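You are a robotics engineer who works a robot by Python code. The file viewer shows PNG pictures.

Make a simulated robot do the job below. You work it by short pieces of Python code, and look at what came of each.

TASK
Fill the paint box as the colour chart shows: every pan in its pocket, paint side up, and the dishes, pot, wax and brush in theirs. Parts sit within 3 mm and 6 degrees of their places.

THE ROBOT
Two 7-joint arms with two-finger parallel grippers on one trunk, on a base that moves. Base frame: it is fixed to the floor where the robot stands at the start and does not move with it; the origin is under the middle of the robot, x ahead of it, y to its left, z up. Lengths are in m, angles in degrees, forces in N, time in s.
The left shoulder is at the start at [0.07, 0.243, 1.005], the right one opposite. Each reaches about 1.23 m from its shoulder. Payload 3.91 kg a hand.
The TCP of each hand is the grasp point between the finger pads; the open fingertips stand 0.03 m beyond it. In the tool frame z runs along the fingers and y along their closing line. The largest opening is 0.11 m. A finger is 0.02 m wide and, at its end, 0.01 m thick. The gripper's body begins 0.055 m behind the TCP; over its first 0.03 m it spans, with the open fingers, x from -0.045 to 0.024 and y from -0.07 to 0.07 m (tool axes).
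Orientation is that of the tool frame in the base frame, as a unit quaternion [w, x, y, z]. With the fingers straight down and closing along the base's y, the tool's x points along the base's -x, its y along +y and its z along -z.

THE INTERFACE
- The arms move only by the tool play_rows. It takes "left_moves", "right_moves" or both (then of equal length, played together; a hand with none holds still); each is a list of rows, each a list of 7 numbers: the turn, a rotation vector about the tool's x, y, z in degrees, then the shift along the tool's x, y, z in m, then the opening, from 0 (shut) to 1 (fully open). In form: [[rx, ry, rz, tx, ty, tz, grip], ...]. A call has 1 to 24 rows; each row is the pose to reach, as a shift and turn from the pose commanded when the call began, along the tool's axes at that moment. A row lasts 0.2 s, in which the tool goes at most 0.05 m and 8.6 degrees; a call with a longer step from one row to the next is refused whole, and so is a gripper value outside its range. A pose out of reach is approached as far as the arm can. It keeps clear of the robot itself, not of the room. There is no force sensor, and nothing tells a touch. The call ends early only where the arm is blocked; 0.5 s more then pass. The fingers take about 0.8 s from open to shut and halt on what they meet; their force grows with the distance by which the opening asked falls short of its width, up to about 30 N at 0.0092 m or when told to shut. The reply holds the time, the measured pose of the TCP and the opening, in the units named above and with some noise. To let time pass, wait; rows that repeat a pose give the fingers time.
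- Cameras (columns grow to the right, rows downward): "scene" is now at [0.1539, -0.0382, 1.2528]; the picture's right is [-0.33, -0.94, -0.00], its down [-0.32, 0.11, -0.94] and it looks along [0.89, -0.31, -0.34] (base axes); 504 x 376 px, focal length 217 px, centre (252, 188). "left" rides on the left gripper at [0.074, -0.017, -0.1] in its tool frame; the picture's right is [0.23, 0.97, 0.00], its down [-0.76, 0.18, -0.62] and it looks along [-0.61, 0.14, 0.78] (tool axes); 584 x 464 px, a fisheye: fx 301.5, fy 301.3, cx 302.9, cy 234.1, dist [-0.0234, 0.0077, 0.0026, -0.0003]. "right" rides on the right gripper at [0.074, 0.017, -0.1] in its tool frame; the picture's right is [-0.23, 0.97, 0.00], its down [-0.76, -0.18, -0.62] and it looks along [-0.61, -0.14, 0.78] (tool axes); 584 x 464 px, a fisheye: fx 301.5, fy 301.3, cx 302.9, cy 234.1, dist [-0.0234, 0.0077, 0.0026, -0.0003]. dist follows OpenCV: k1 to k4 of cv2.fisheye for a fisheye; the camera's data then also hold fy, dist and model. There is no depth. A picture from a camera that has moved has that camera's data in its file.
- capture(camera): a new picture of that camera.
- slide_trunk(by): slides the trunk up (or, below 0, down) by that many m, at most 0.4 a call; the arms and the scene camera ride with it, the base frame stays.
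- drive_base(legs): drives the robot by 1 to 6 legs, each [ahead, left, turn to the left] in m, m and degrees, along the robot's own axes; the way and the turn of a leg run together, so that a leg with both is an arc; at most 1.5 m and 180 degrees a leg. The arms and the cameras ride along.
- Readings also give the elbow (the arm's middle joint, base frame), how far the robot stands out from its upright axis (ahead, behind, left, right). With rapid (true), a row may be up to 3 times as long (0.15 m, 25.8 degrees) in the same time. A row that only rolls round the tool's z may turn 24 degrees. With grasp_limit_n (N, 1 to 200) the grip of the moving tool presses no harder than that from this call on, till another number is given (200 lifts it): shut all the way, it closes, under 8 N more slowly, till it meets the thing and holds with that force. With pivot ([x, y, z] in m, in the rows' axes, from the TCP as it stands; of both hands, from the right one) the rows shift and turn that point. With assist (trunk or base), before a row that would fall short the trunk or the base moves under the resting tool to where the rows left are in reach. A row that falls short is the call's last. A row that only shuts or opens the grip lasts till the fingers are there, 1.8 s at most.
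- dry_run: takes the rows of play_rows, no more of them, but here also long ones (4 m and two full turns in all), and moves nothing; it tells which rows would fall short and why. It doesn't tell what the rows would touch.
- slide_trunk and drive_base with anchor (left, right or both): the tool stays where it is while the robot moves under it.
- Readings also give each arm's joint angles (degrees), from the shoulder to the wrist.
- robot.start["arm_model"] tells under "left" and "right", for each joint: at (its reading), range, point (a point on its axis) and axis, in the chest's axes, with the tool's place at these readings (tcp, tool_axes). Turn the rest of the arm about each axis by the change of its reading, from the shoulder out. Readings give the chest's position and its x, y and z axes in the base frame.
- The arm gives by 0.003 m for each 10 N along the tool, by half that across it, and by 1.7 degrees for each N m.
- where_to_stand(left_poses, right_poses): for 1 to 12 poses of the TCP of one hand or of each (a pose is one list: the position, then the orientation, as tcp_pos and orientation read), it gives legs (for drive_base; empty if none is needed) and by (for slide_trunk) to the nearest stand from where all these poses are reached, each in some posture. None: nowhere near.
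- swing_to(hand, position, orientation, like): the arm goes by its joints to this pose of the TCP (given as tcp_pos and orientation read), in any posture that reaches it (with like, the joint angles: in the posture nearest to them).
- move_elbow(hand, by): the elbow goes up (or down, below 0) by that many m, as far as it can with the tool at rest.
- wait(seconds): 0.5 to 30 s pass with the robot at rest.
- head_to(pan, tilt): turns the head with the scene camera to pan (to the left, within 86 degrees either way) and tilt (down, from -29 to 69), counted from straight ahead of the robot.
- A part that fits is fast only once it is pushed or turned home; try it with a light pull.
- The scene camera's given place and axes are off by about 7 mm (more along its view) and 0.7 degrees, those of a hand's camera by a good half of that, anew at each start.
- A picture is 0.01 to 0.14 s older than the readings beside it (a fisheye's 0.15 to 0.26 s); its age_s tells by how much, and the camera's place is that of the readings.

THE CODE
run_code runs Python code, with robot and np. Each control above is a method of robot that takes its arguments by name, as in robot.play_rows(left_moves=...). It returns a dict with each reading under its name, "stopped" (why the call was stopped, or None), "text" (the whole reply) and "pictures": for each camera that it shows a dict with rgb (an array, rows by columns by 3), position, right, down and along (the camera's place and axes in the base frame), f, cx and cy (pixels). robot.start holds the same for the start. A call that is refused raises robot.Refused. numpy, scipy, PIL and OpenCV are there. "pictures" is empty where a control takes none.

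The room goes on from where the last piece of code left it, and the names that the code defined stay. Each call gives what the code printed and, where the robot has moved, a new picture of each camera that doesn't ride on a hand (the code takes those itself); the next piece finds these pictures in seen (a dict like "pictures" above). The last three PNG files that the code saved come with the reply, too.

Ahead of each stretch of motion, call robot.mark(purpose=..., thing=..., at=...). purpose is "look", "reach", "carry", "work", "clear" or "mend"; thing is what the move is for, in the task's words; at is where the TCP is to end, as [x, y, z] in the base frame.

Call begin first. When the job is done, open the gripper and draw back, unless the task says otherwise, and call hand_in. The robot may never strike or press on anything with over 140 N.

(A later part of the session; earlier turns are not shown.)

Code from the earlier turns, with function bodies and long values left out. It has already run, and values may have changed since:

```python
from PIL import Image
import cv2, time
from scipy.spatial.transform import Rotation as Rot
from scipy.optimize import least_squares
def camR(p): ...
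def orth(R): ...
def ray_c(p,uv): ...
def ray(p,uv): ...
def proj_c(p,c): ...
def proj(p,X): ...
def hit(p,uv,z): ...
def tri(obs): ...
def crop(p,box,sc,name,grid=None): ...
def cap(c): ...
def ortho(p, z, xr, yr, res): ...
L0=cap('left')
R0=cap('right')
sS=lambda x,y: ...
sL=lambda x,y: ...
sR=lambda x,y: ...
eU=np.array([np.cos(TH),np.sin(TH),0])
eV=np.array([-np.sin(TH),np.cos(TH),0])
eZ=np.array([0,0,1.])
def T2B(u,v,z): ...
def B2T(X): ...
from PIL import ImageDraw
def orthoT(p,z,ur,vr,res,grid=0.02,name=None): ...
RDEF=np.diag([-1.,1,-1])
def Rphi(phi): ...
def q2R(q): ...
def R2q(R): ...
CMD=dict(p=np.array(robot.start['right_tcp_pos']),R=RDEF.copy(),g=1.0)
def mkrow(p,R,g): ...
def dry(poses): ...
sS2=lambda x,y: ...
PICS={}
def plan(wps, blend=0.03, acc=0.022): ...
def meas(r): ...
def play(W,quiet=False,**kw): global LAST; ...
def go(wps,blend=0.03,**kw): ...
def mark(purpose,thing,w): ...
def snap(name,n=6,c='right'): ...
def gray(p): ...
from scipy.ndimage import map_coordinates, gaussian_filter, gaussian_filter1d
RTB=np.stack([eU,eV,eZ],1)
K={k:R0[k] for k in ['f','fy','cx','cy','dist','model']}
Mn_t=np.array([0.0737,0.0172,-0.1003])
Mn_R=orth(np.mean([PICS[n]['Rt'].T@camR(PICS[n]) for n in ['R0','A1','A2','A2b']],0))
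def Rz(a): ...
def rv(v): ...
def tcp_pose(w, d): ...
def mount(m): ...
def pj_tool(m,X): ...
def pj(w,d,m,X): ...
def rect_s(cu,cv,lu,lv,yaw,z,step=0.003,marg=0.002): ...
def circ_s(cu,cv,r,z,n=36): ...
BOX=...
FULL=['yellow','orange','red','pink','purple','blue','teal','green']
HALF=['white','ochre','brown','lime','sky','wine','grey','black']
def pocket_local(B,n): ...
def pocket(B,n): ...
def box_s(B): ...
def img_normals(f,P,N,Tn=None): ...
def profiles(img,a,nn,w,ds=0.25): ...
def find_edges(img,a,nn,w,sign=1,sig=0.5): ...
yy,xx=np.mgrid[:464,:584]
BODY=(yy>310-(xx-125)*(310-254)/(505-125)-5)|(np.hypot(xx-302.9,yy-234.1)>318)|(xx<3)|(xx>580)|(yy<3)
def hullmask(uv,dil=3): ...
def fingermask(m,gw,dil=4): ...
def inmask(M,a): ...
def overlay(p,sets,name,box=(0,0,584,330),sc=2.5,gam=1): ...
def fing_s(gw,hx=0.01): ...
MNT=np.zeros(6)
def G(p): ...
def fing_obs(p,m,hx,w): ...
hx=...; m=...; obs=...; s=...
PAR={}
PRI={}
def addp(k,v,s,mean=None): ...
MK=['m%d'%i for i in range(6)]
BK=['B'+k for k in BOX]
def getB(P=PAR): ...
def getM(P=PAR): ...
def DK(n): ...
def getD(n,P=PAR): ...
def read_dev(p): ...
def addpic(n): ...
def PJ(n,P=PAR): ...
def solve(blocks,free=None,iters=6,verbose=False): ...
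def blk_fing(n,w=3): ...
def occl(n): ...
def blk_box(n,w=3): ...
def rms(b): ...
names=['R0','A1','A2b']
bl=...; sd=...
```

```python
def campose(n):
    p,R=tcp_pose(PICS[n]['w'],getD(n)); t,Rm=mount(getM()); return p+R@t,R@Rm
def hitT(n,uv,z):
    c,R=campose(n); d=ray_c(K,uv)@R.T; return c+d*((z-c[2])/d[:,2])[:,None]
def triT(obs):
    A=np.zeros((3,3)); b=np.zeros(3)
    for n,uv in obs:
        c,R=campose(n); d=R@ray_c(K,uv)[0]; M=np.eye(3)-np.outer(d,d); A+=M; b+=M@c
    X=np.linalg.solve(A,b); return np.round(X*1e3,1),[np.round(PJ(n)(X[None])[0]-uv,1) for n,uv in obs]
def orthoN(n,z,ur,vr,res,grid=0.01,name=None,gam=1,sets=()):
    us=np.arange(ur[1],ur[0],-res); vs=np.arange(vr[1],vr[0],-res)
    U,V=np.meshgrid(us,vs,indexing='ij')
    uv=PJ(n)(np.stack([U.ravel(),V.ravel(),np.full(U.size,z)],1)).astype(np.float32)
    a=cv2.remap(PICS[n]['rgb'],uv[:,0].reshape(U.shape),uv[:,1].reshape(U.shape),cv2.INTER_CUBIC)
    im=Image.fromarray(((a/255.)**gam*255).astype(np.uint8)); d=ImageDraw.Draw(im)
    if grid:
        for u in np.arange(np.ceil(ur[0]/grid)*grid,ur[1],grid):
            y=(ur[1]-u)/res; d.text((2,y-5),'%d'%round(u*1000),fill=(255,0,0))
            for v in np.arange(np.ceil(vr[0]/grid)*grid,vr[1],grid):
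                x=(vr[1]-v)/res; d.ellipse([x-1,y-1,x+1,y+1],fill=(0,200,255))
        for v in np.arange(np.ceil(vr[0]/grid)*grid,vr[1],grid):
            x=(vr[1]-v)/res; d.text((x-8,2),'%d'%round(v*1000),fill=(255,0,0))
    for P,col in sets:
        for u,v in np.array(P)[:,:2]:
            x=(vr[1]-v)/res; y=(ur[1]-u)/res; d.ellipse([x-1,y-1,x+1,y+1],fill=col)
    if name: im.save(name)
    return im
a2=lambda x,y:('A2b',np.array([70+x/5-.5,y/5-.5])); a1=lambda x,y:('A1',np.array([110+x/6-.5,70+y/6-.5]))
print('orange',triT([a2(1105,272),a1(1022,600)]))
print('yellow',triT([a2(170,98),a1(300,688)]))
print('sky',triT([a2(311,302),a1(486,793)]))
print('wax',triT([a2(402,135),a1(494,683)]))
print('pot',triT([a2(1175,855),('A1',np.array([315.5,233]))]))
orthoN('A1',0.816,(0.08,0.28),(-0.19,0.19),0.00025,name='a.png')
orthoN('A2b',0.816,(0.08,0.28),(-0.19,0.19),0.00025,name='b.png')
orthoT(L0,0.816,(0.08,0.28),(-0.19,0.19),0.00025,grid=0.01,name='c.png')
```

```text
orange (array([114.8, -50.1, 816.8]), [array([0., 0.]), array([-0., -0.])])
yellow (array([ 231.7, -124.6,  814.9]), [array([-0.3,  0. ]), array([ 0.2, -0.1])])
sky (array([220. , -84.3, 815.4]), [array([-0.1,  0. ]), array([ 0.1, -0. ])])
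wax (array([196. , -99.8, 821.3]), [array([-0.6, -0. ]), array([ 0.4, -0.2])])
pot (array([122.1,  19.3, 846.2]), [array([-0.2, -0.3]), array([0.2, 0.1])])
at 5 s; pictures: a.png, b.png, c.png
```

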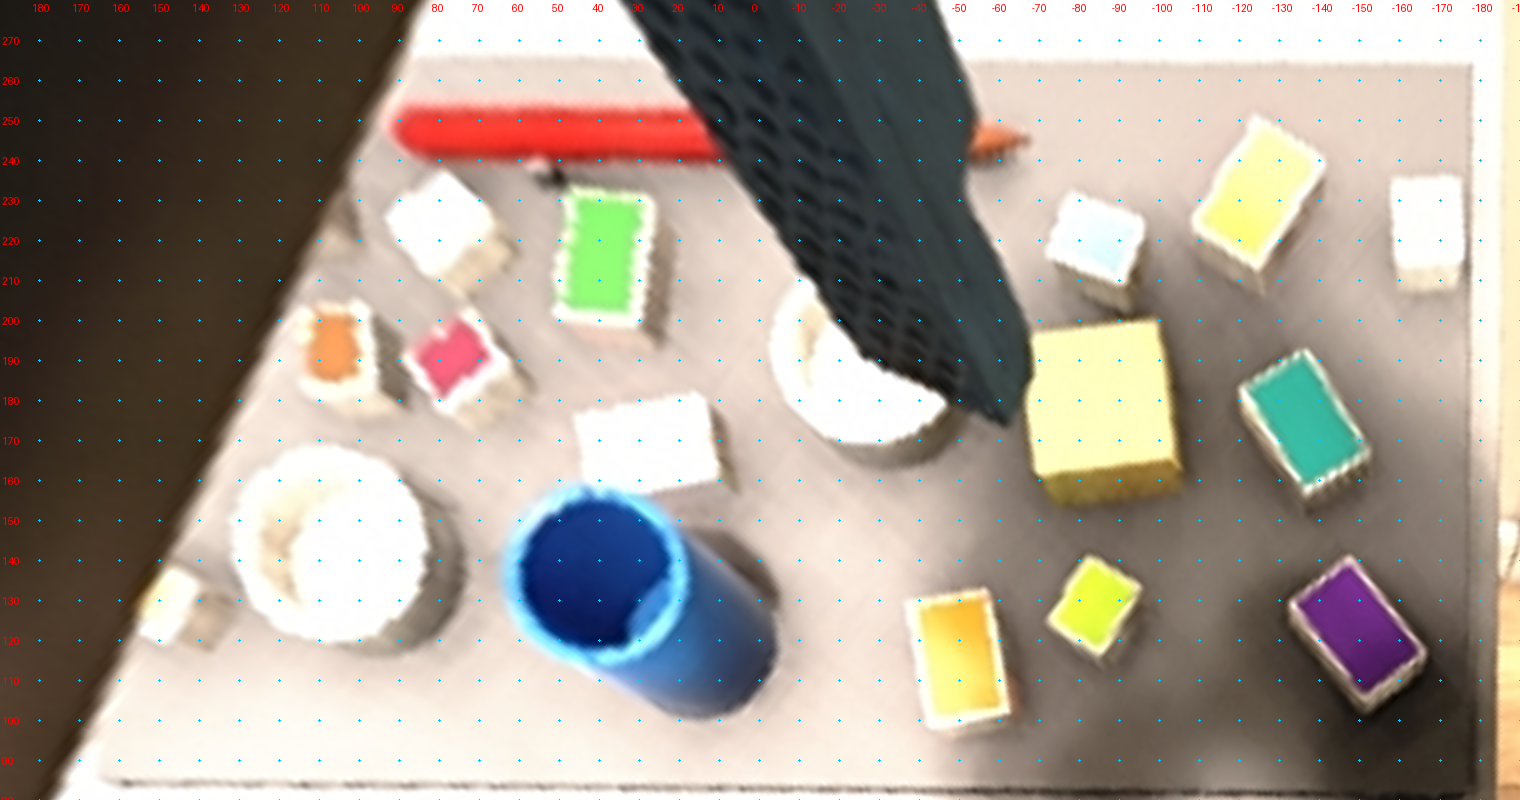

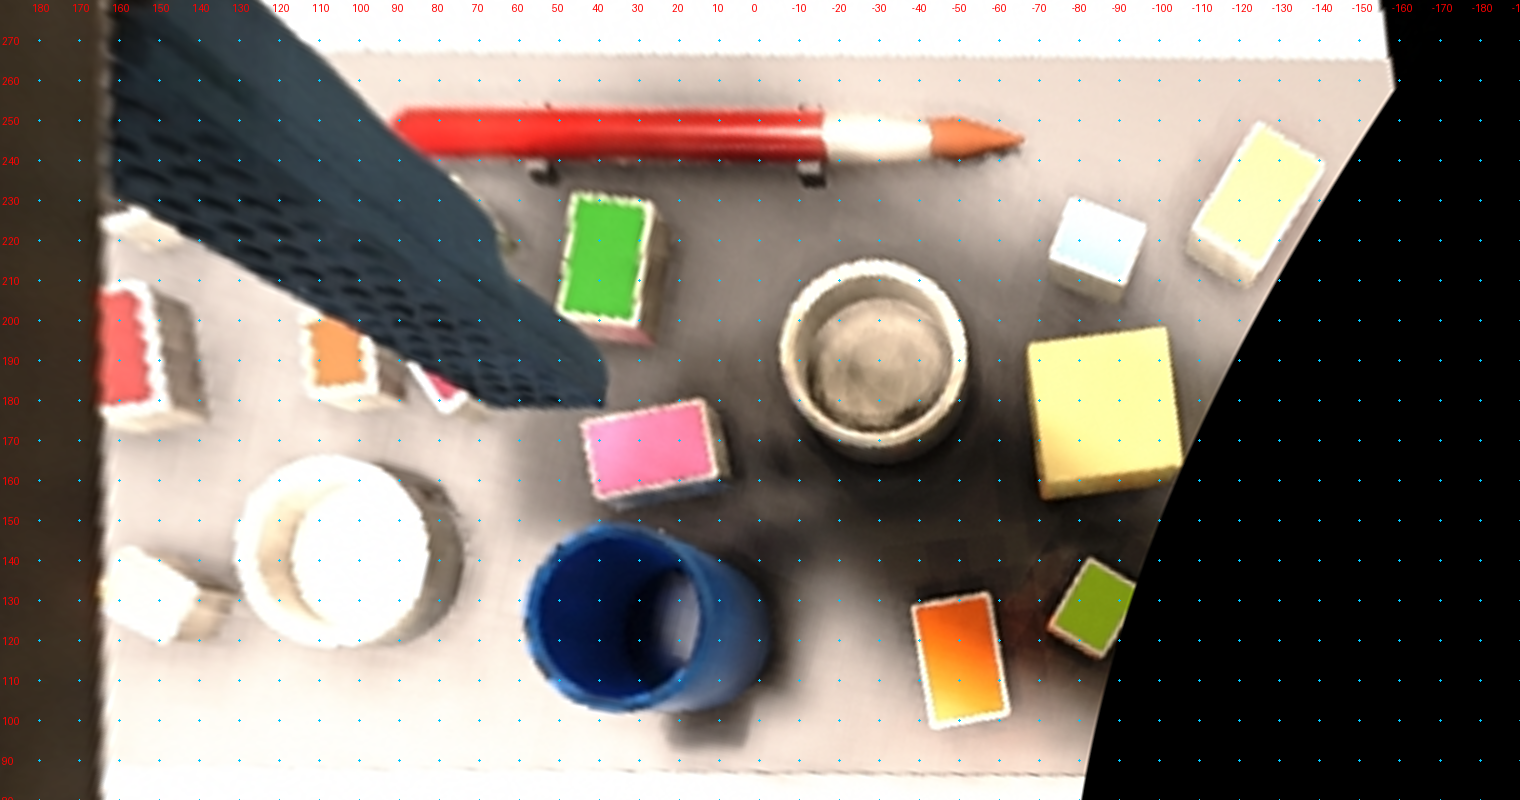

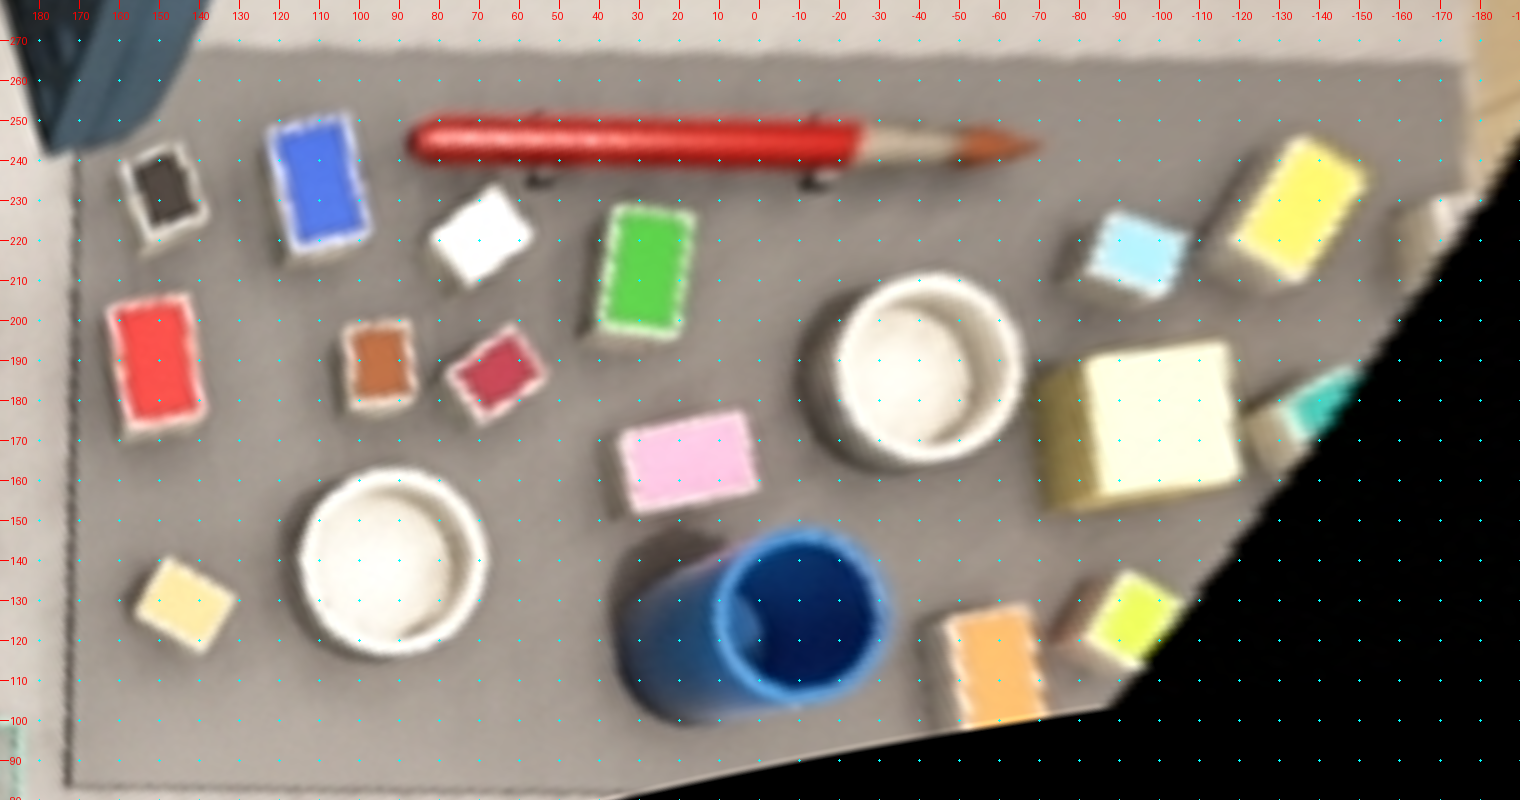

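```python
INIT=dict(orange=(115,-50,9),lime=(128,-84,57),purple=(121,-149,37),teal=(175,-136,30),yellow=(232,-125,-31),sky=(220,-84.5,-20),grey=(225,-167,-88),
 green=(215.5,38,-8),pink=(168,27,-80),white=(225,79,39),wine=(191,76,35),brown=(192,105.5,-85),red=(193,161,9),blue=(238,121,12),black=(236,160,-70),ochre=(132,155,-35),
 wax=(178,-85,8),dishA=(190,-29,0),dishB=(142,103,0),pot=(122,19.3,0))
for n,(u,v,y) in INIT.items(): addp(n+'.u',u,4); addp(n+'.v',v,4); addp(n+'.y',y,8)
addp('zmat',804,3); addp('Hpan',12,2); addp('LF',30,0.5); addp('LH',15,0.5); addp('W',19,0.5); addp('rim',1.4,0.5); addp('dzp',0,0.3); addp('bo',0.5,0.4); addp('bp',0.5,0.4)
addp('Hwax',18,3); addp('Wwax',33,1); addp('Hdish',15,3); addp('Rdish',22,1); addp('Hpot',42,3); addp('Rpot',19.5,1); addp('Ridish',19,1); addp('Ripot',17,1)
GK=['zmat','Hpan','LF','LH','W','rim','dzp','bo','bp','Hwax','Wwax','Hdish','Rdish','Hpot','Rpot','Ridish','Ripot']
def kind(o): return 'pan' if o in FULL+HALF else o[:4] if o.startswith('dish') else o
def dims(o,Q=PAR):
    k=kind(o)
    if k=='pan': return (Q['LF'] if o in FULL else Q['LH']),Q['W'],Q['Hpan']
    if k=='wax': return Q['Wwax'],Q['Wwax'],Q['Hwax']
    return 2*Q['R'+k],2*Q['R'+k],Q['H'+k]
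def gkeys(o): return {'pan':['Hpan','LF','LH','W','rim','dzp','bo','bp'],'wax':['Hwax','Wwax','bo'],'dish':['Hdish','Rdish','Ridish','bo'],'pot':['Hpot','Rpot','Ripot']}[kind(o)]
def obj_s(o,Q=PAR):
    # local samples (mm), origin at the middle of the bottom; type 0 outer top, 1 paint / inner rim, 2 bottom
    L,W,H=dims(o,Q); k=kind(o)
    if k in('pan','wax'):
        st=(8,12 if o in FULL else 6) if k=='pan' else (12,12)
        S=[rect_s(0,0,L,W,0,H,st,2.),None,rect_s(0,0,L,W,0,0,st,2.)]
        if k=='pan': S[1]=rect_s(0,0,L-2*Q['rim'],W-2*Q['rim'],0,H+Q['dzp'],st,2.)
    else: S=[circ_s(0,0,L/2,H,48),circ_s(0,0,Q['Ri'+k],H,48),circ_s(0,0,L/2,0,48)]
    return np.vstack([s[0] for s in S if s]),np.vstack([s[1] for s in S if s]),np.concatenate([np.full(len(s[0]),i) for i,s in enumerate(S) if s])
def hull_local(o):
    L,W,H=dims(o)
    if kind(o) in('pan','wax'): return np.array([[a*L/2,b*W/2,z] for a in(-1,1) for b in(-1,1) for z in(0,H)])
    return np.vstack([circ_s(0,0,L/2,z,20)[0] for z in (0,H)])
def mat_pose(o,Q=PAR): return np.array([Q[o+'.u'],Q[o+'.v'],Q['zmat']]),Rz(Q[o+'.y'])
def mat_keys(o): return [o+'.u',o+'.v',o+'.y','zmat']
def MINC(p):
    if 'mc' not in p: p['mc']=p['rgb'].min(2).astype(np.float32)
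    return p['mc']
def blk_obj(n,o,posef,keys,w=3,tool=False,mask=None,thr=8):
    p=PICS[n]; k=kind(o)
    def pf(Q): 
        if tool: m=getM(Q); return lambda X:pj_tool(m,X)
        return PJ(n,Q)
    def pts(Q):
        t,R=posef(o,Q); return (obj_s(o,Q)[0]@R.T+t)*1e-3
    Pl,Nl,I=obj_s(o); t,R=posef(o,PAR); P=pts(PAR); N=Nl@R.T
    a,nn=img_normals(pf(PAR),P,N,np.cross(R[:,2],N))
    c=mount(getM())[0] if tool else campose(n)[0]
    vd=c-P; vd/=np.linalg.norm(vd,axis=1,keepdims=True); facing=(vd*N).sum(1)
    e=a.copy(); st=np.zeros(len(a)); bias=np.zeros((len(a),2))
    def do(sel,img,sign,bi=None):
        if sel.any():
            ee,s_,lo,hi=find_edges(img,a[sel],nn[sel],w,sign); e[sel]=ee; st[sel]=s_
            if bi is not None: bias[sel,bi]=np.clip((np.maximum(lo,hi)-150)/100,0.2,1)*(1 if bi==0 else -1)
    if k=='pan':
        do(I==0,G(p),-1,0); 
        if o!='white': do(I==1,MINC(p),1,1)
    elif k=='wax': do(I==0,G(p),-1,0)
    elif k=='dish': do(I==0,G(p),-1,0); do((I==1)&(facing<-0.1),G(p),1)
    else:
        Rr=p['rgb'][...,0].astype(np.float32); Bc=p['rgb'][...,2].astype(np.float32)
        do((I==0)&(facing<-0.05),Rr,1); do(I==1,G(p),1); do((I==2)&(facing>0.1),Bc-Rr,-1)
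    M=occl(n) if mask is None else mask
    ok=(st>thr)&~inmask(M,a)
    f=lambda Q:((pf(Q)(pts(Q)[ok])-e[ok])*nn[ok]).sum(1)+bias[ok]@[Q['bo'],Q['bp']]
    return dict(keys=MK+([] if tool else DK(n))+list(keys)+gkeys(o),f=f,e=e[ok],pic=n,o=o,pts=lambda:pf(PAR)(pts(PAR)[(I<2)|(facing>0)]),I=I[ok],c=0.5)
def mat_blocks(n,objs,w=3,minpts=14):
    M0=occl(n); c=campose(n)[0]; out=[]
    hs={o:hullmask(PJ(n)((hull_local(o)@mat_pose(o)[1].T+mat_pose(o)[0])*1e-3),2) for o in objs}
    dist={o:np.hypot(*(mat_pose(o)[0][:2]*1e-3-c[:2])) for o in objs}
    for o in objs:
        M=M0.copy()
        for o2 in objs:
            if o2!=o and dist[o2]<dist[o]: M|=hs[o2]
        b=blk_obj(n,o,mat_pose,mat_keys(o),w,mask=M)
        if len(b['e'])>=minpts: out.append(b)
    return out
ONMAT=list(INIT)
base=[blk_fing(n) for n in names]+[blk_box(n,2) for n in names]
for w in [3,2,1.5]:
    mb=mat_blocks('A1',ONMAT,w)+mat_blocks('A2b',ONMAT,w)
    sd=solve(base+mb)
for k in GK+MK+['Bz','Bpitch']: print(k,round(PAR[k],2),'+-',round(sd.get(k,0),2),end=' | ')
print()
for o in ONMAT: print(o,np.round([PAR[o+s] for s in('.u','.v','.y')],1),[(b['pic'],rms(b)) for b in mb if b['o']==o])
for n,f,bx in [('A1','a.png',(110,70,390,310)),('A2b','b.png',(70,0,370,310))]:
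    overlay(PICS[n],[(b['e'],'red') for b in mb if b['pic']==n]+[(b['pts'](),'blue') for b in mb if b['pic']==n],f,box=bx,sc=4.5)
```

```text
zmat 807.72 +- 0.98 | Hpan 9.38 +- 0.5 | LF 30.83 +- 0.13 | LH 15.63 +- 0.13 | W 19.76 +- 0.1 | rim 1.16 +- 0.06 | dzp 0.1 +- 0.09 | bo 0.83 +- 0.05 | bp 0.62 +- 0.08 | Hwax 14.57 +- 0.63 | Wwax 32.86 +- 0.15 | Hdish 13.55 +- 0.68 | Rdish 22.68 +- 0.21 | Hpot 39.68 +- 0.43 | Rpot 19.62 +- 0.11 | Ridish 19.52 +- 0.2 | Ripot 16.83 +- 0.08 | m0 3.35 +- 0.27 | m1 -2.9 +- 0.23 | m2 -1.93 +- 0.39 | m3 -0.22 +- 0.07 | m4 -0.01 +- 0.09 | m5 -0.3 +- 0.07 | Bz 812.53 +- 0.89 | Bpitch 26.04 +- 0.07 | 
orange [115.2 -50.    9.5] [('A1', (80, 0.22)), ('A2b', (80, 0.36))]
lime [128.3 -83.6  59.3] [('A1', (56, 0.48)), ('A2b', (41, 0.33))]
purple [ 122.4 -149.    38. ] [('A1', (74, 0.29))]
teal [ 174.  -136.1   31.9] [('A1', (80, 0.28))]
yellow [ 230.6 -124.3  -32.3] [('A1', (80, 0.17)), ('A2b', (79, 0.45))]
sky [219.4 -84.1 -20.6] [('A1', (35, 0.14)), ('A2b', (38, 0.27))]
grey [ 223.4 -166.5  -87. ] [('A1', (28, 0.14))]
green [214.8  38.4  -7.1] [('A1', (80, 0.29)), ('A2b', (52, 0.28))]
pink [167.6  27.3 -79.5] [('A1', (32, 0.21)), ('A2b', (69, 0.15))]
white [223.1  78.9  41.1] []
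wine [189.1  75.3  35. ] [('A1', (51, 0.24))]
brown [191.7 104.9 -82.5] [('A2b', (22, 0.22))]
red [193. 161.   9.] []
blue [238. 121.  12.] []
black [236. 160. -70.] []
ochre [132. 155. -35.] []
wax [176.7 -85.4   7.4] [('A1', (33, 0.28)), ('A2b', (47, 0.13))]
dishA [189.4 -29.    4.4] [('A1', (20, 0.28)), ('A2b', (72, 0.2))]
dishB [141.3 102.6  -3.5] [('A1', (30, 0.25)), ('A2b', (56, 0.31))]
pot [122.5  20.    0.1] [('A1', (74, 0.27)), ('A2b', (66, 0.38))]
at 5 s; pictures: a.png, b.png
```

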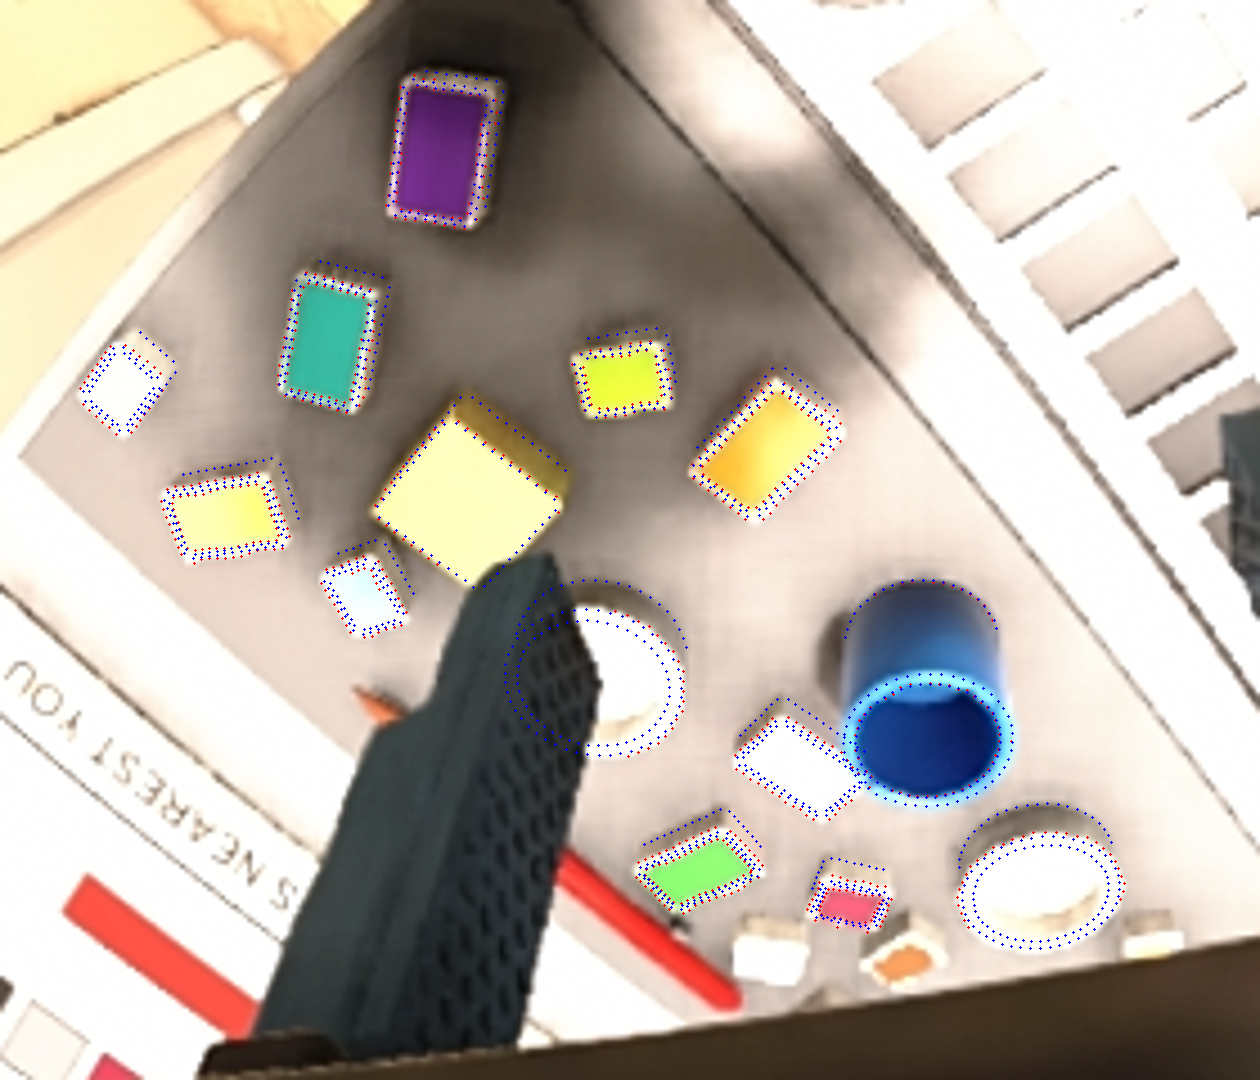

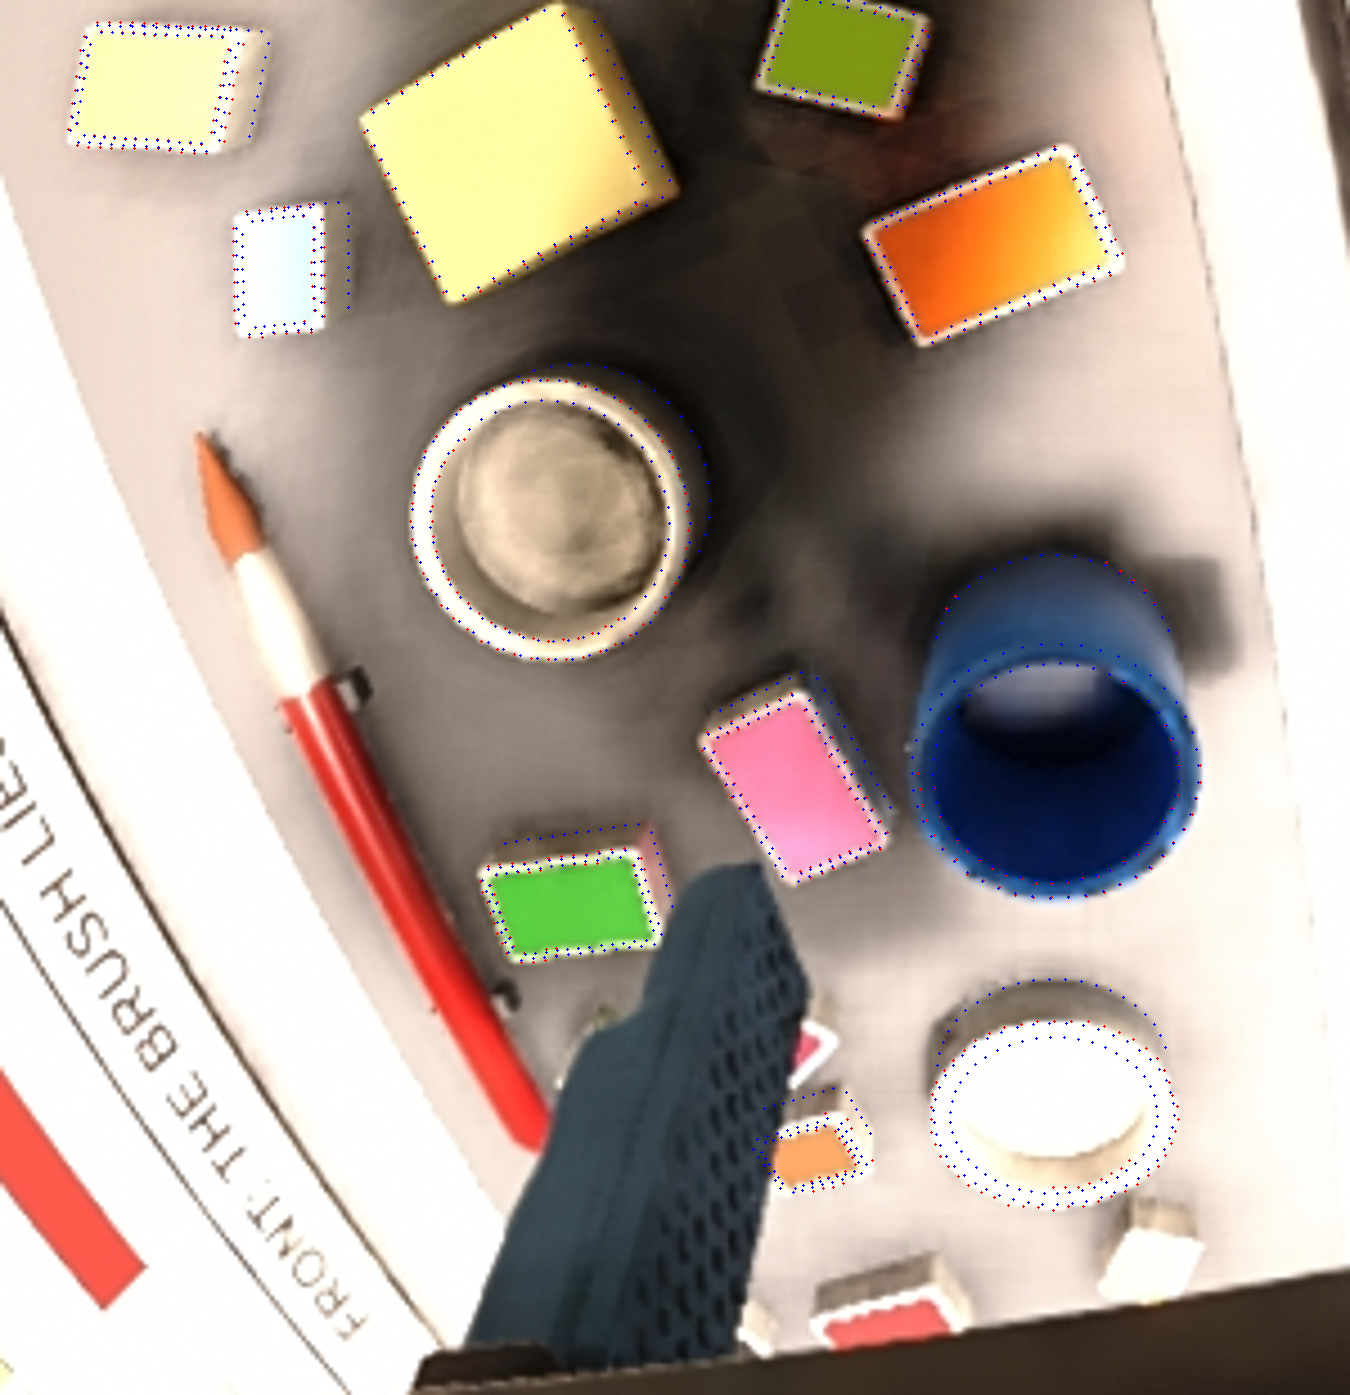

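```python
def plan2(wps,blend=0.03,grip=None):
    # opening is stepped, not ramped: grip = list of (fraction of rows, opening)
    W=plan(wps,blend); W[:,4]=CMD['w'][4]
    for fr,g in grip or []: W[int(fr*len(W)):,4]=g
    return W
def shut_row(W,g=0.0):
    w=W[-1].copy(); w[4]=g; return np.vstack([W,w])
d=getD('A2b'); print(d)
tgt=np.array([PAR['pot.u'],PAR['pot.v'],858.5])
w=np.r_[(tgt-d[:3])*1e-3,90,0.068]
mark('reach','pot',w)
W=plan2([(w[0],w[1],0.885,90,0.068,0.03),(*w,0.02)],blend=0.01)
print(W)
r=play(shut_row(W),grasp_limit_n=12)
p=snap('pot_g'); addpic('pot_g'); print(read_dev(p)); crop(p,(0,0,584,330),2.5,'a.png')
```

```text
[-2.4268  3.1096  1.2914 -0.0877  0.1966  0.0044]
[[ 0.124   0.0154  0.8927 90.      0.068 ]
 [ 0.125   0.0169  0.8706 90.      0.068 ]
 [ 0.125   0.0169  0.8572 90.      0.068 ]]
t=8.3 rows 4 cmd [125.   16.9 857.2] 90.0 err mm [-2.1  2.6 -0.4] rot [ 0.14 -0.18 -0.01] grip 0.0389 stop None
(array([-2.0974,  2.588 , -0.4086,  0.183 , -0.1379, -0.0082]), array([-2.7367,  2.668 ,  0.1518,  0.1715, -0.1304,  0.0367]))
at 8 s; pictures: scene, a.png
```

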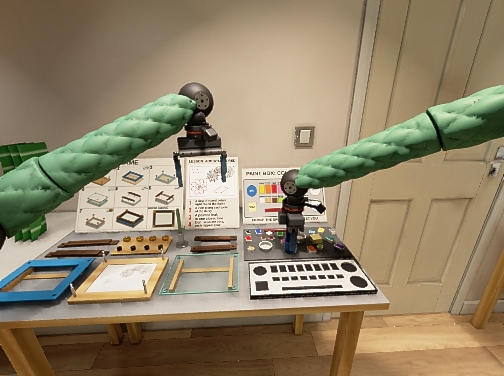

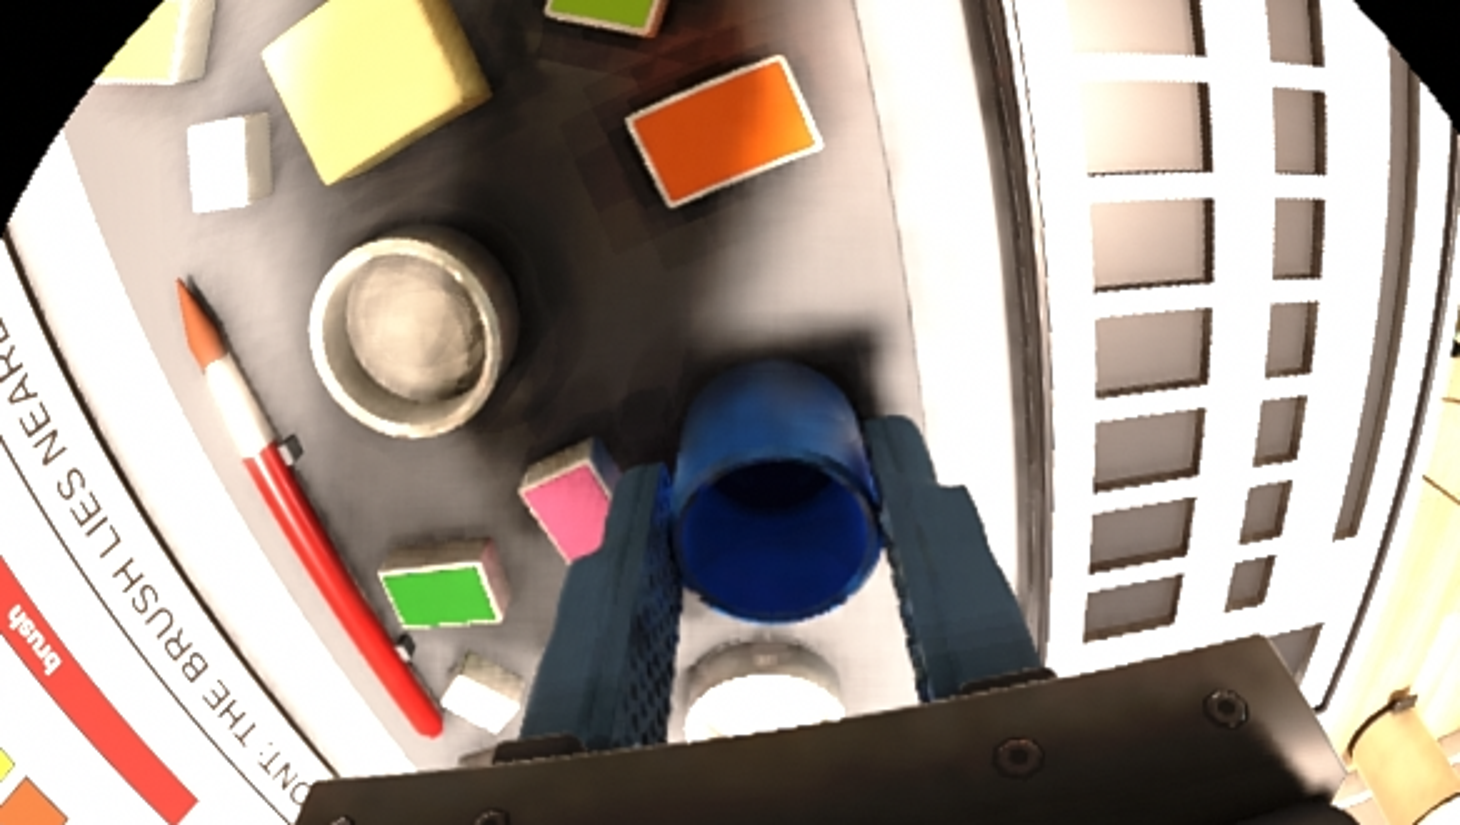

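```python
RO=np.array([[0,-1,0],[-1,0,0],[0,0,-1.]])
def HK(tag): return ['%s.h%d'%(tag,i) for i in range(6)]
def hand_posef(tag):
    def f(o,Q):
        h=np.array([Q[k] for k in HK(tag)]); return RO@h[:3],RO@rv(h[3:])
    return f
def world_of_hand(tag,n,Q=PAR):
    p,R=tcp_pose(PICS[n]['w'],getD(n,Q)); t,Rh=hand_posef(tag)(None,Q); return p*1e3+R@t,R@Rh
def ang(R): return Rot.from_matrix(R).as_rotvec(degrees=True)
# floor edges of the pockets, for their depth
addp('depth',3.5,2)
def blk_floor(n,w=1.5):
    p=PICS[n]
    def pts(Q):
        P,N,I=box_s(getB(Q)); return P-[0,0,Q['depth']*1e-3],N,I
    P,N,I=pts(PAR); a,nn=img_normals(PJ(n),P,N); a0=PJ(n)(box_s(getB())[0])
    e,st,lo,hi=find_edges(G(p),a,nn,w,-1)
    ok=(((a0-a)*nn).sum(1)>2.5)&(st>10)&~inmask(occl(n),a)&~np.isin(I,p.get('filled',[]))&(lo<235)
    f=lambda Q:((PJ(n,Q)(pts(Q)[0][ok])-e[ok])*nn[ok]).sum(1)
    return dict(keys=MK+BK+DK(n)+['depth'],f=f,e=e[ok],pic=n)
ONMAT.remove('pot')
PICS['pot_g']['occ']=[(hull_local('pot')+mat_pose('pot')[0])*1e-3]
for w in [3,2,1.5]:
    nb=[blk_box('pot_g',w),blk_floor('pot_g')]+mat_blocks('pot_g',ONMAT,w)
    sd=solve(base+mb+nb)
print([rms(b) for b in nb]); print(getD('pot_g'))
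for k in GK+MK+BK+['depth','bb']: print(k,round(PAR[k],2),'+-',round(sd.get(k,0),2),end=' | ')
p_,R_=tcp_pose(PICS['pot_g']['w'],getD('pot_g')); h=(R_@RO).T@(mat_pose('pot')[0]-p_*1e3); print('\nin hand',h,ang((R_@RO).T))
for k,v,s_ in zip(HK('pot'),np.r_[0,h[1:],0,0,0],[0.5,1,0.5,0.5,0.5,1]): addp(k,v,s_)
for w in [3,2]:
    hb=blk_obj('pot_g','pot',hand_posef('pot'),HK('pot'),w,tool=True,mask=BODY,thr=4); solve([hb],free=lambda k:k in HK('pot'))
print([round(PAR[k],2) for k in HK('pot')],rms(hb))
overlay(PICS['pot_g'],[(b['e'],'red') for b in nb+[hb]]+[(b['pts'](),'blue') for b in nb[2:]]+[(hb['pts'](),'lime')],'a.png',box=(120,0,560,300),sc=3.5,gam=0.7)
```

```text
[(392, 0.17), (175, 0.19), (80, 0.4), (20, 0.22), (28, 0.22), (79, 0.24), (27, 0.16), (38, 0.18), (73, 0.22), (14, 0.23)]
[-2.8677  2.5412  0.6719  0.1227  0.1595  0.0253]
zmat 807.27 +- 0.87 | Hpan 9.33 +- 0.49 | LF 30.88 +- 0.1 | LH 15.7 +- 0.11 | W 19.81 +- 0.08 | rim 1.07 +- 0.04 | dzp 0.08 +- 0.07 | bo 0.8 +- 0.04 | bp 0.72 +- 0.07 | Hwax 14.76 +- 0.58 | Wwax 33.05 +- 0.13 | Hdish 13.46 +- 0.61 | Rdish 22.44 +- 0.11 | Hpot 39.68 +- 0.42 | Rpot 19.65 +- 0.11 | Ridish 19.35 +- 0.1 | Ripot 16.85 +- 0.08 | m0 3.34 +- 0.25 | m1 -3.06 +- 0.21 | m2 -2.01 +- 0.39 | m3 -0.27 +- 0.06 | m4 0.01 +- 0.07 | m5 -0.32 +- 0.07 | Bu -3.07 +- 0.87 | Bv -0.51 +- 0.5 | Bz 811.84 +- 0.76 | Byaw -0.43 +- 0.09 | Bpitch 26.09 +- 0.06 | BuF 33.49 +- 0.76 | BuH -7.62 +- 0.76 | BlF 32.03 +- 0.12 | BlH 17.04 +- 0.12 | BwP 21.02 +- 0.1 | Bwaxu -29.76 +- 0.77 | Bwaxv 133.48 +- 0.34 | Bwax 35.06 +- 0.26 | Bbru -43.7 +- 0.76 | Bbrv -0.0 +- 0.05 | Bbrl 163.53 +- 0.51 | Bbrw 12.63 +- 0.13 | Bpotu 28.56 +- 0.8 | Bpotv 133.62 +- 0.45 | Bpotr 20.45 +- 0.24 | Bdu1 28.71 +- 0.78 | Bdu2 -29.65 +- 0.79 | Bdv -133.54 +- 0.32 | Bdr 23.09 +- 0.14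 | depth 5.19 +- 0.08 | bb 0.74 +- 0.04 | 
in hand [  0.814    0.6967 -50.6075] [-0.1227 -0.1595 -0.0253]
[np.float64(0.08), np.float64(0.64), np.float64(-49.47), np.float64(-0.36), np.float64(-0.02), np.float64(-0.0)] (71, 0.23)
at 8 s; pictures: a.png
```

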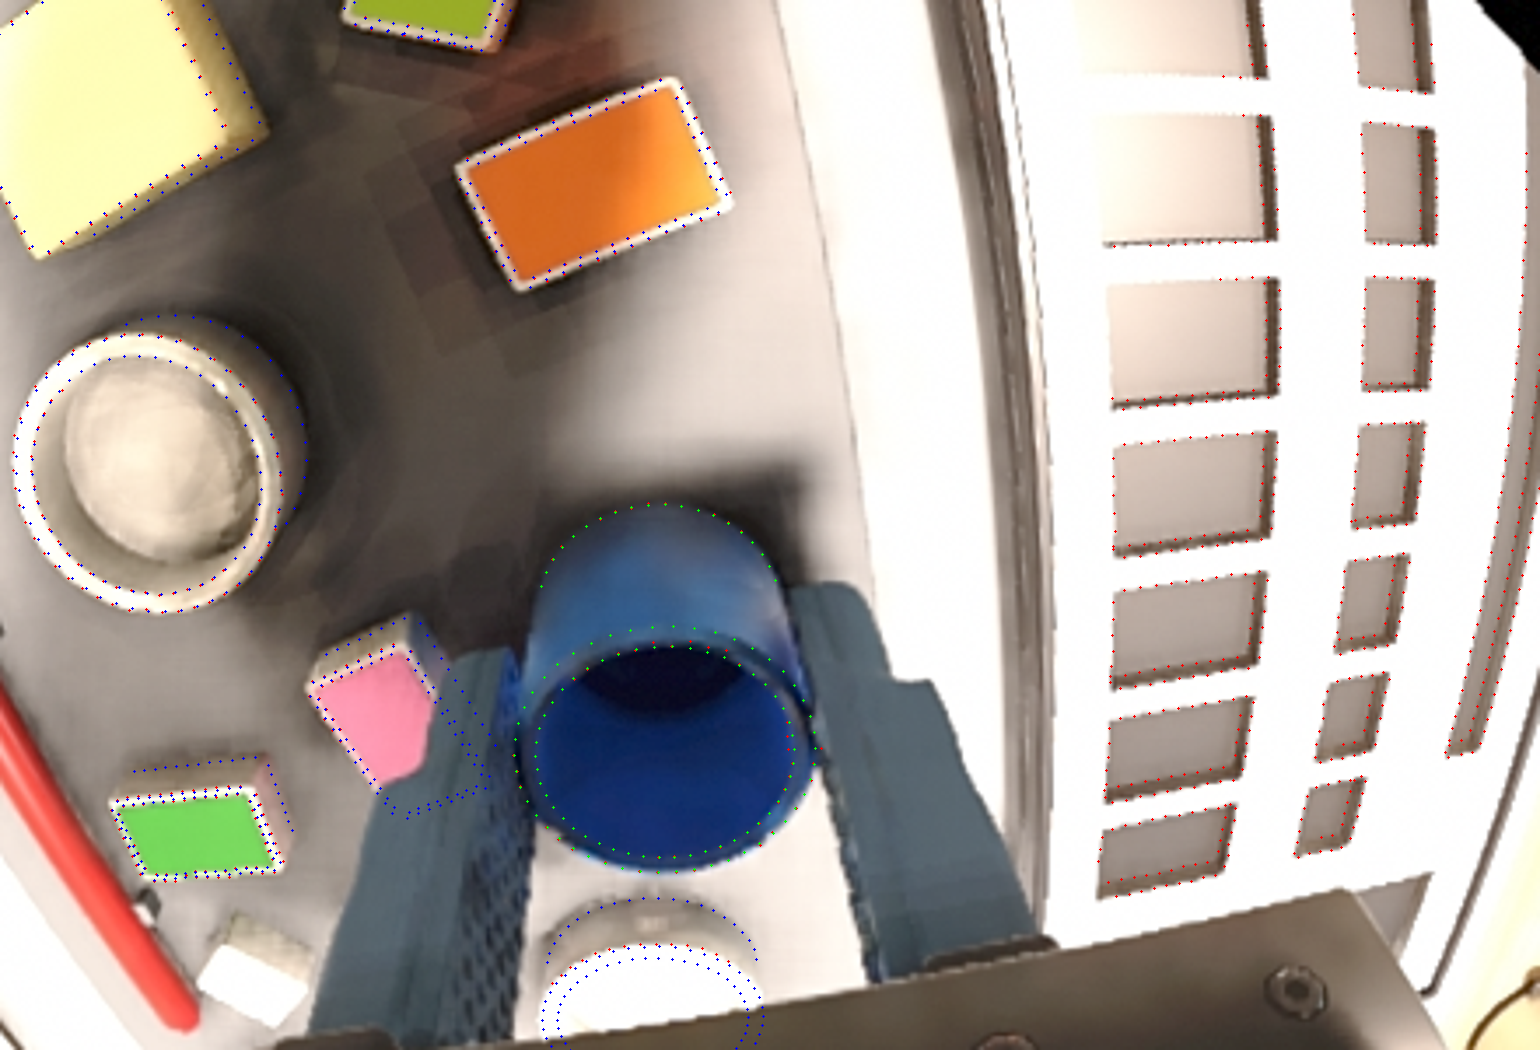

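```python
KEEP=base+mb+nb
DEV=getD('pot_g').copy()
def cmd_for(tag,target,yaw,dev):
    # command that puts the held part's bottom centre at target (mm) with that yaw
    h=np.array([PAR[k] for k in HK(tag)]); phi=90+yaw-h[5]-dev[5]
    R=rv(dev[3:])@Rz(phi)@RDEF@RO
    return np.r_[(np.array(target)-R@h[:3]-dev[:3])*1e-3,phi]
PAR['pot.h2']=-50.0
tg=pocket(getB(),'pot')*1e3; print(tg)
c=cmd_for('pot',tg+[0,0,7],0,DEV); c[3]=90; print(c)
w0=CMD['w']
mark('carry','pot',c-[0,0,0.012,0])
W=plan2([(w0[0],w0[1],0.888,90,0,0.03),(c[0],c[1],0.888,90,0,0.045),(*c,0,0.015)],blend=0.02); print(W)
r=play(W)
p=snap('pot_h'); addpic('pot_h'); print(read_dev(p))
def hand_occ(tag,o):
    t,R=hand_posef(tag)(o,PAR); return (hull_local(o)@R.T+t)*1e-3
p['occ_tool']=[hand_occ('pot','pot')]
for w in [5,3,2]:
    nb=[blk_box('pot_h',w)]; sd=solve(nb,free=lambda k:k in DK('pot_h'))
for w in [3,2]:
    hb=blk_obj('pot_h','pot',hand_posef('pot'),HK('pot'),w,tool=True,mask=BODY,thr=4); solve([hb],free=lambda k:k in HK('pot'))
print(getD('pot_h'),np.round(list(sd.values()),2),[rms(b) for b in nb+[hb]],np.round([PAR[k] for k in HK('pot')],2))
t,R=world_of_hand('pot','pot_h'); print(t-tg,ang(R))
overlay(p,[(nb[0]['e'],'red'),(PJ('pot_h')(box_s(getB())[0]),'blue'),(hb['pts'](),'lime')],'a.png',box=(120,0,560,300),sc=3.5,gam=0.8)
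```

```text
[ 26.5047 132.8928 811.845 ]
[ 0.0294  0.1296  0.8682 90.    ]
[[ 0.1248  0.0171  0.8758 90.      0.    ]
 [ 0.1033  0.0424  0.888  90.      0.    ]
 [ 0.0746  0.0763  0.888  90.      0.    ]
 [ 0.0463  0.1097  0.888  90.      0.    ]
 [ 0.0296  0.1294  0.8804 90.      0.    ]
 [ 0.0294  0.1296  0.8682 90.      0.    ]]
t=10.6 rows 6 cmd [ 29.4 129.6 868.2] 90.0 err mm [-0.1  1.5  0.2] rot [ 0.09  0.07 -0.01] grip 0.0389 stop None
(array([-0.1175,  1.4527,  0.2284,  0.0689,  0.0915, -0.0082]), array([-0.2459,  2.6094,  0.4874,  0.0316,  0.2766,  0.0886]))
[-2.0187  3.0286  1.4214  0.0696  0.1663  0.1053] [0.12 0.11 0.15 0.1  0.1  0.04] [(164, 0.28), (49, 0.3)] [  0.07   1.2  -49.67   0.4    0.02  -0.  ]
[0.8331 0.9971 8.0807] [0.4723 0.1894 0.1045]
at 11 s; pictures: scene, a.png
```

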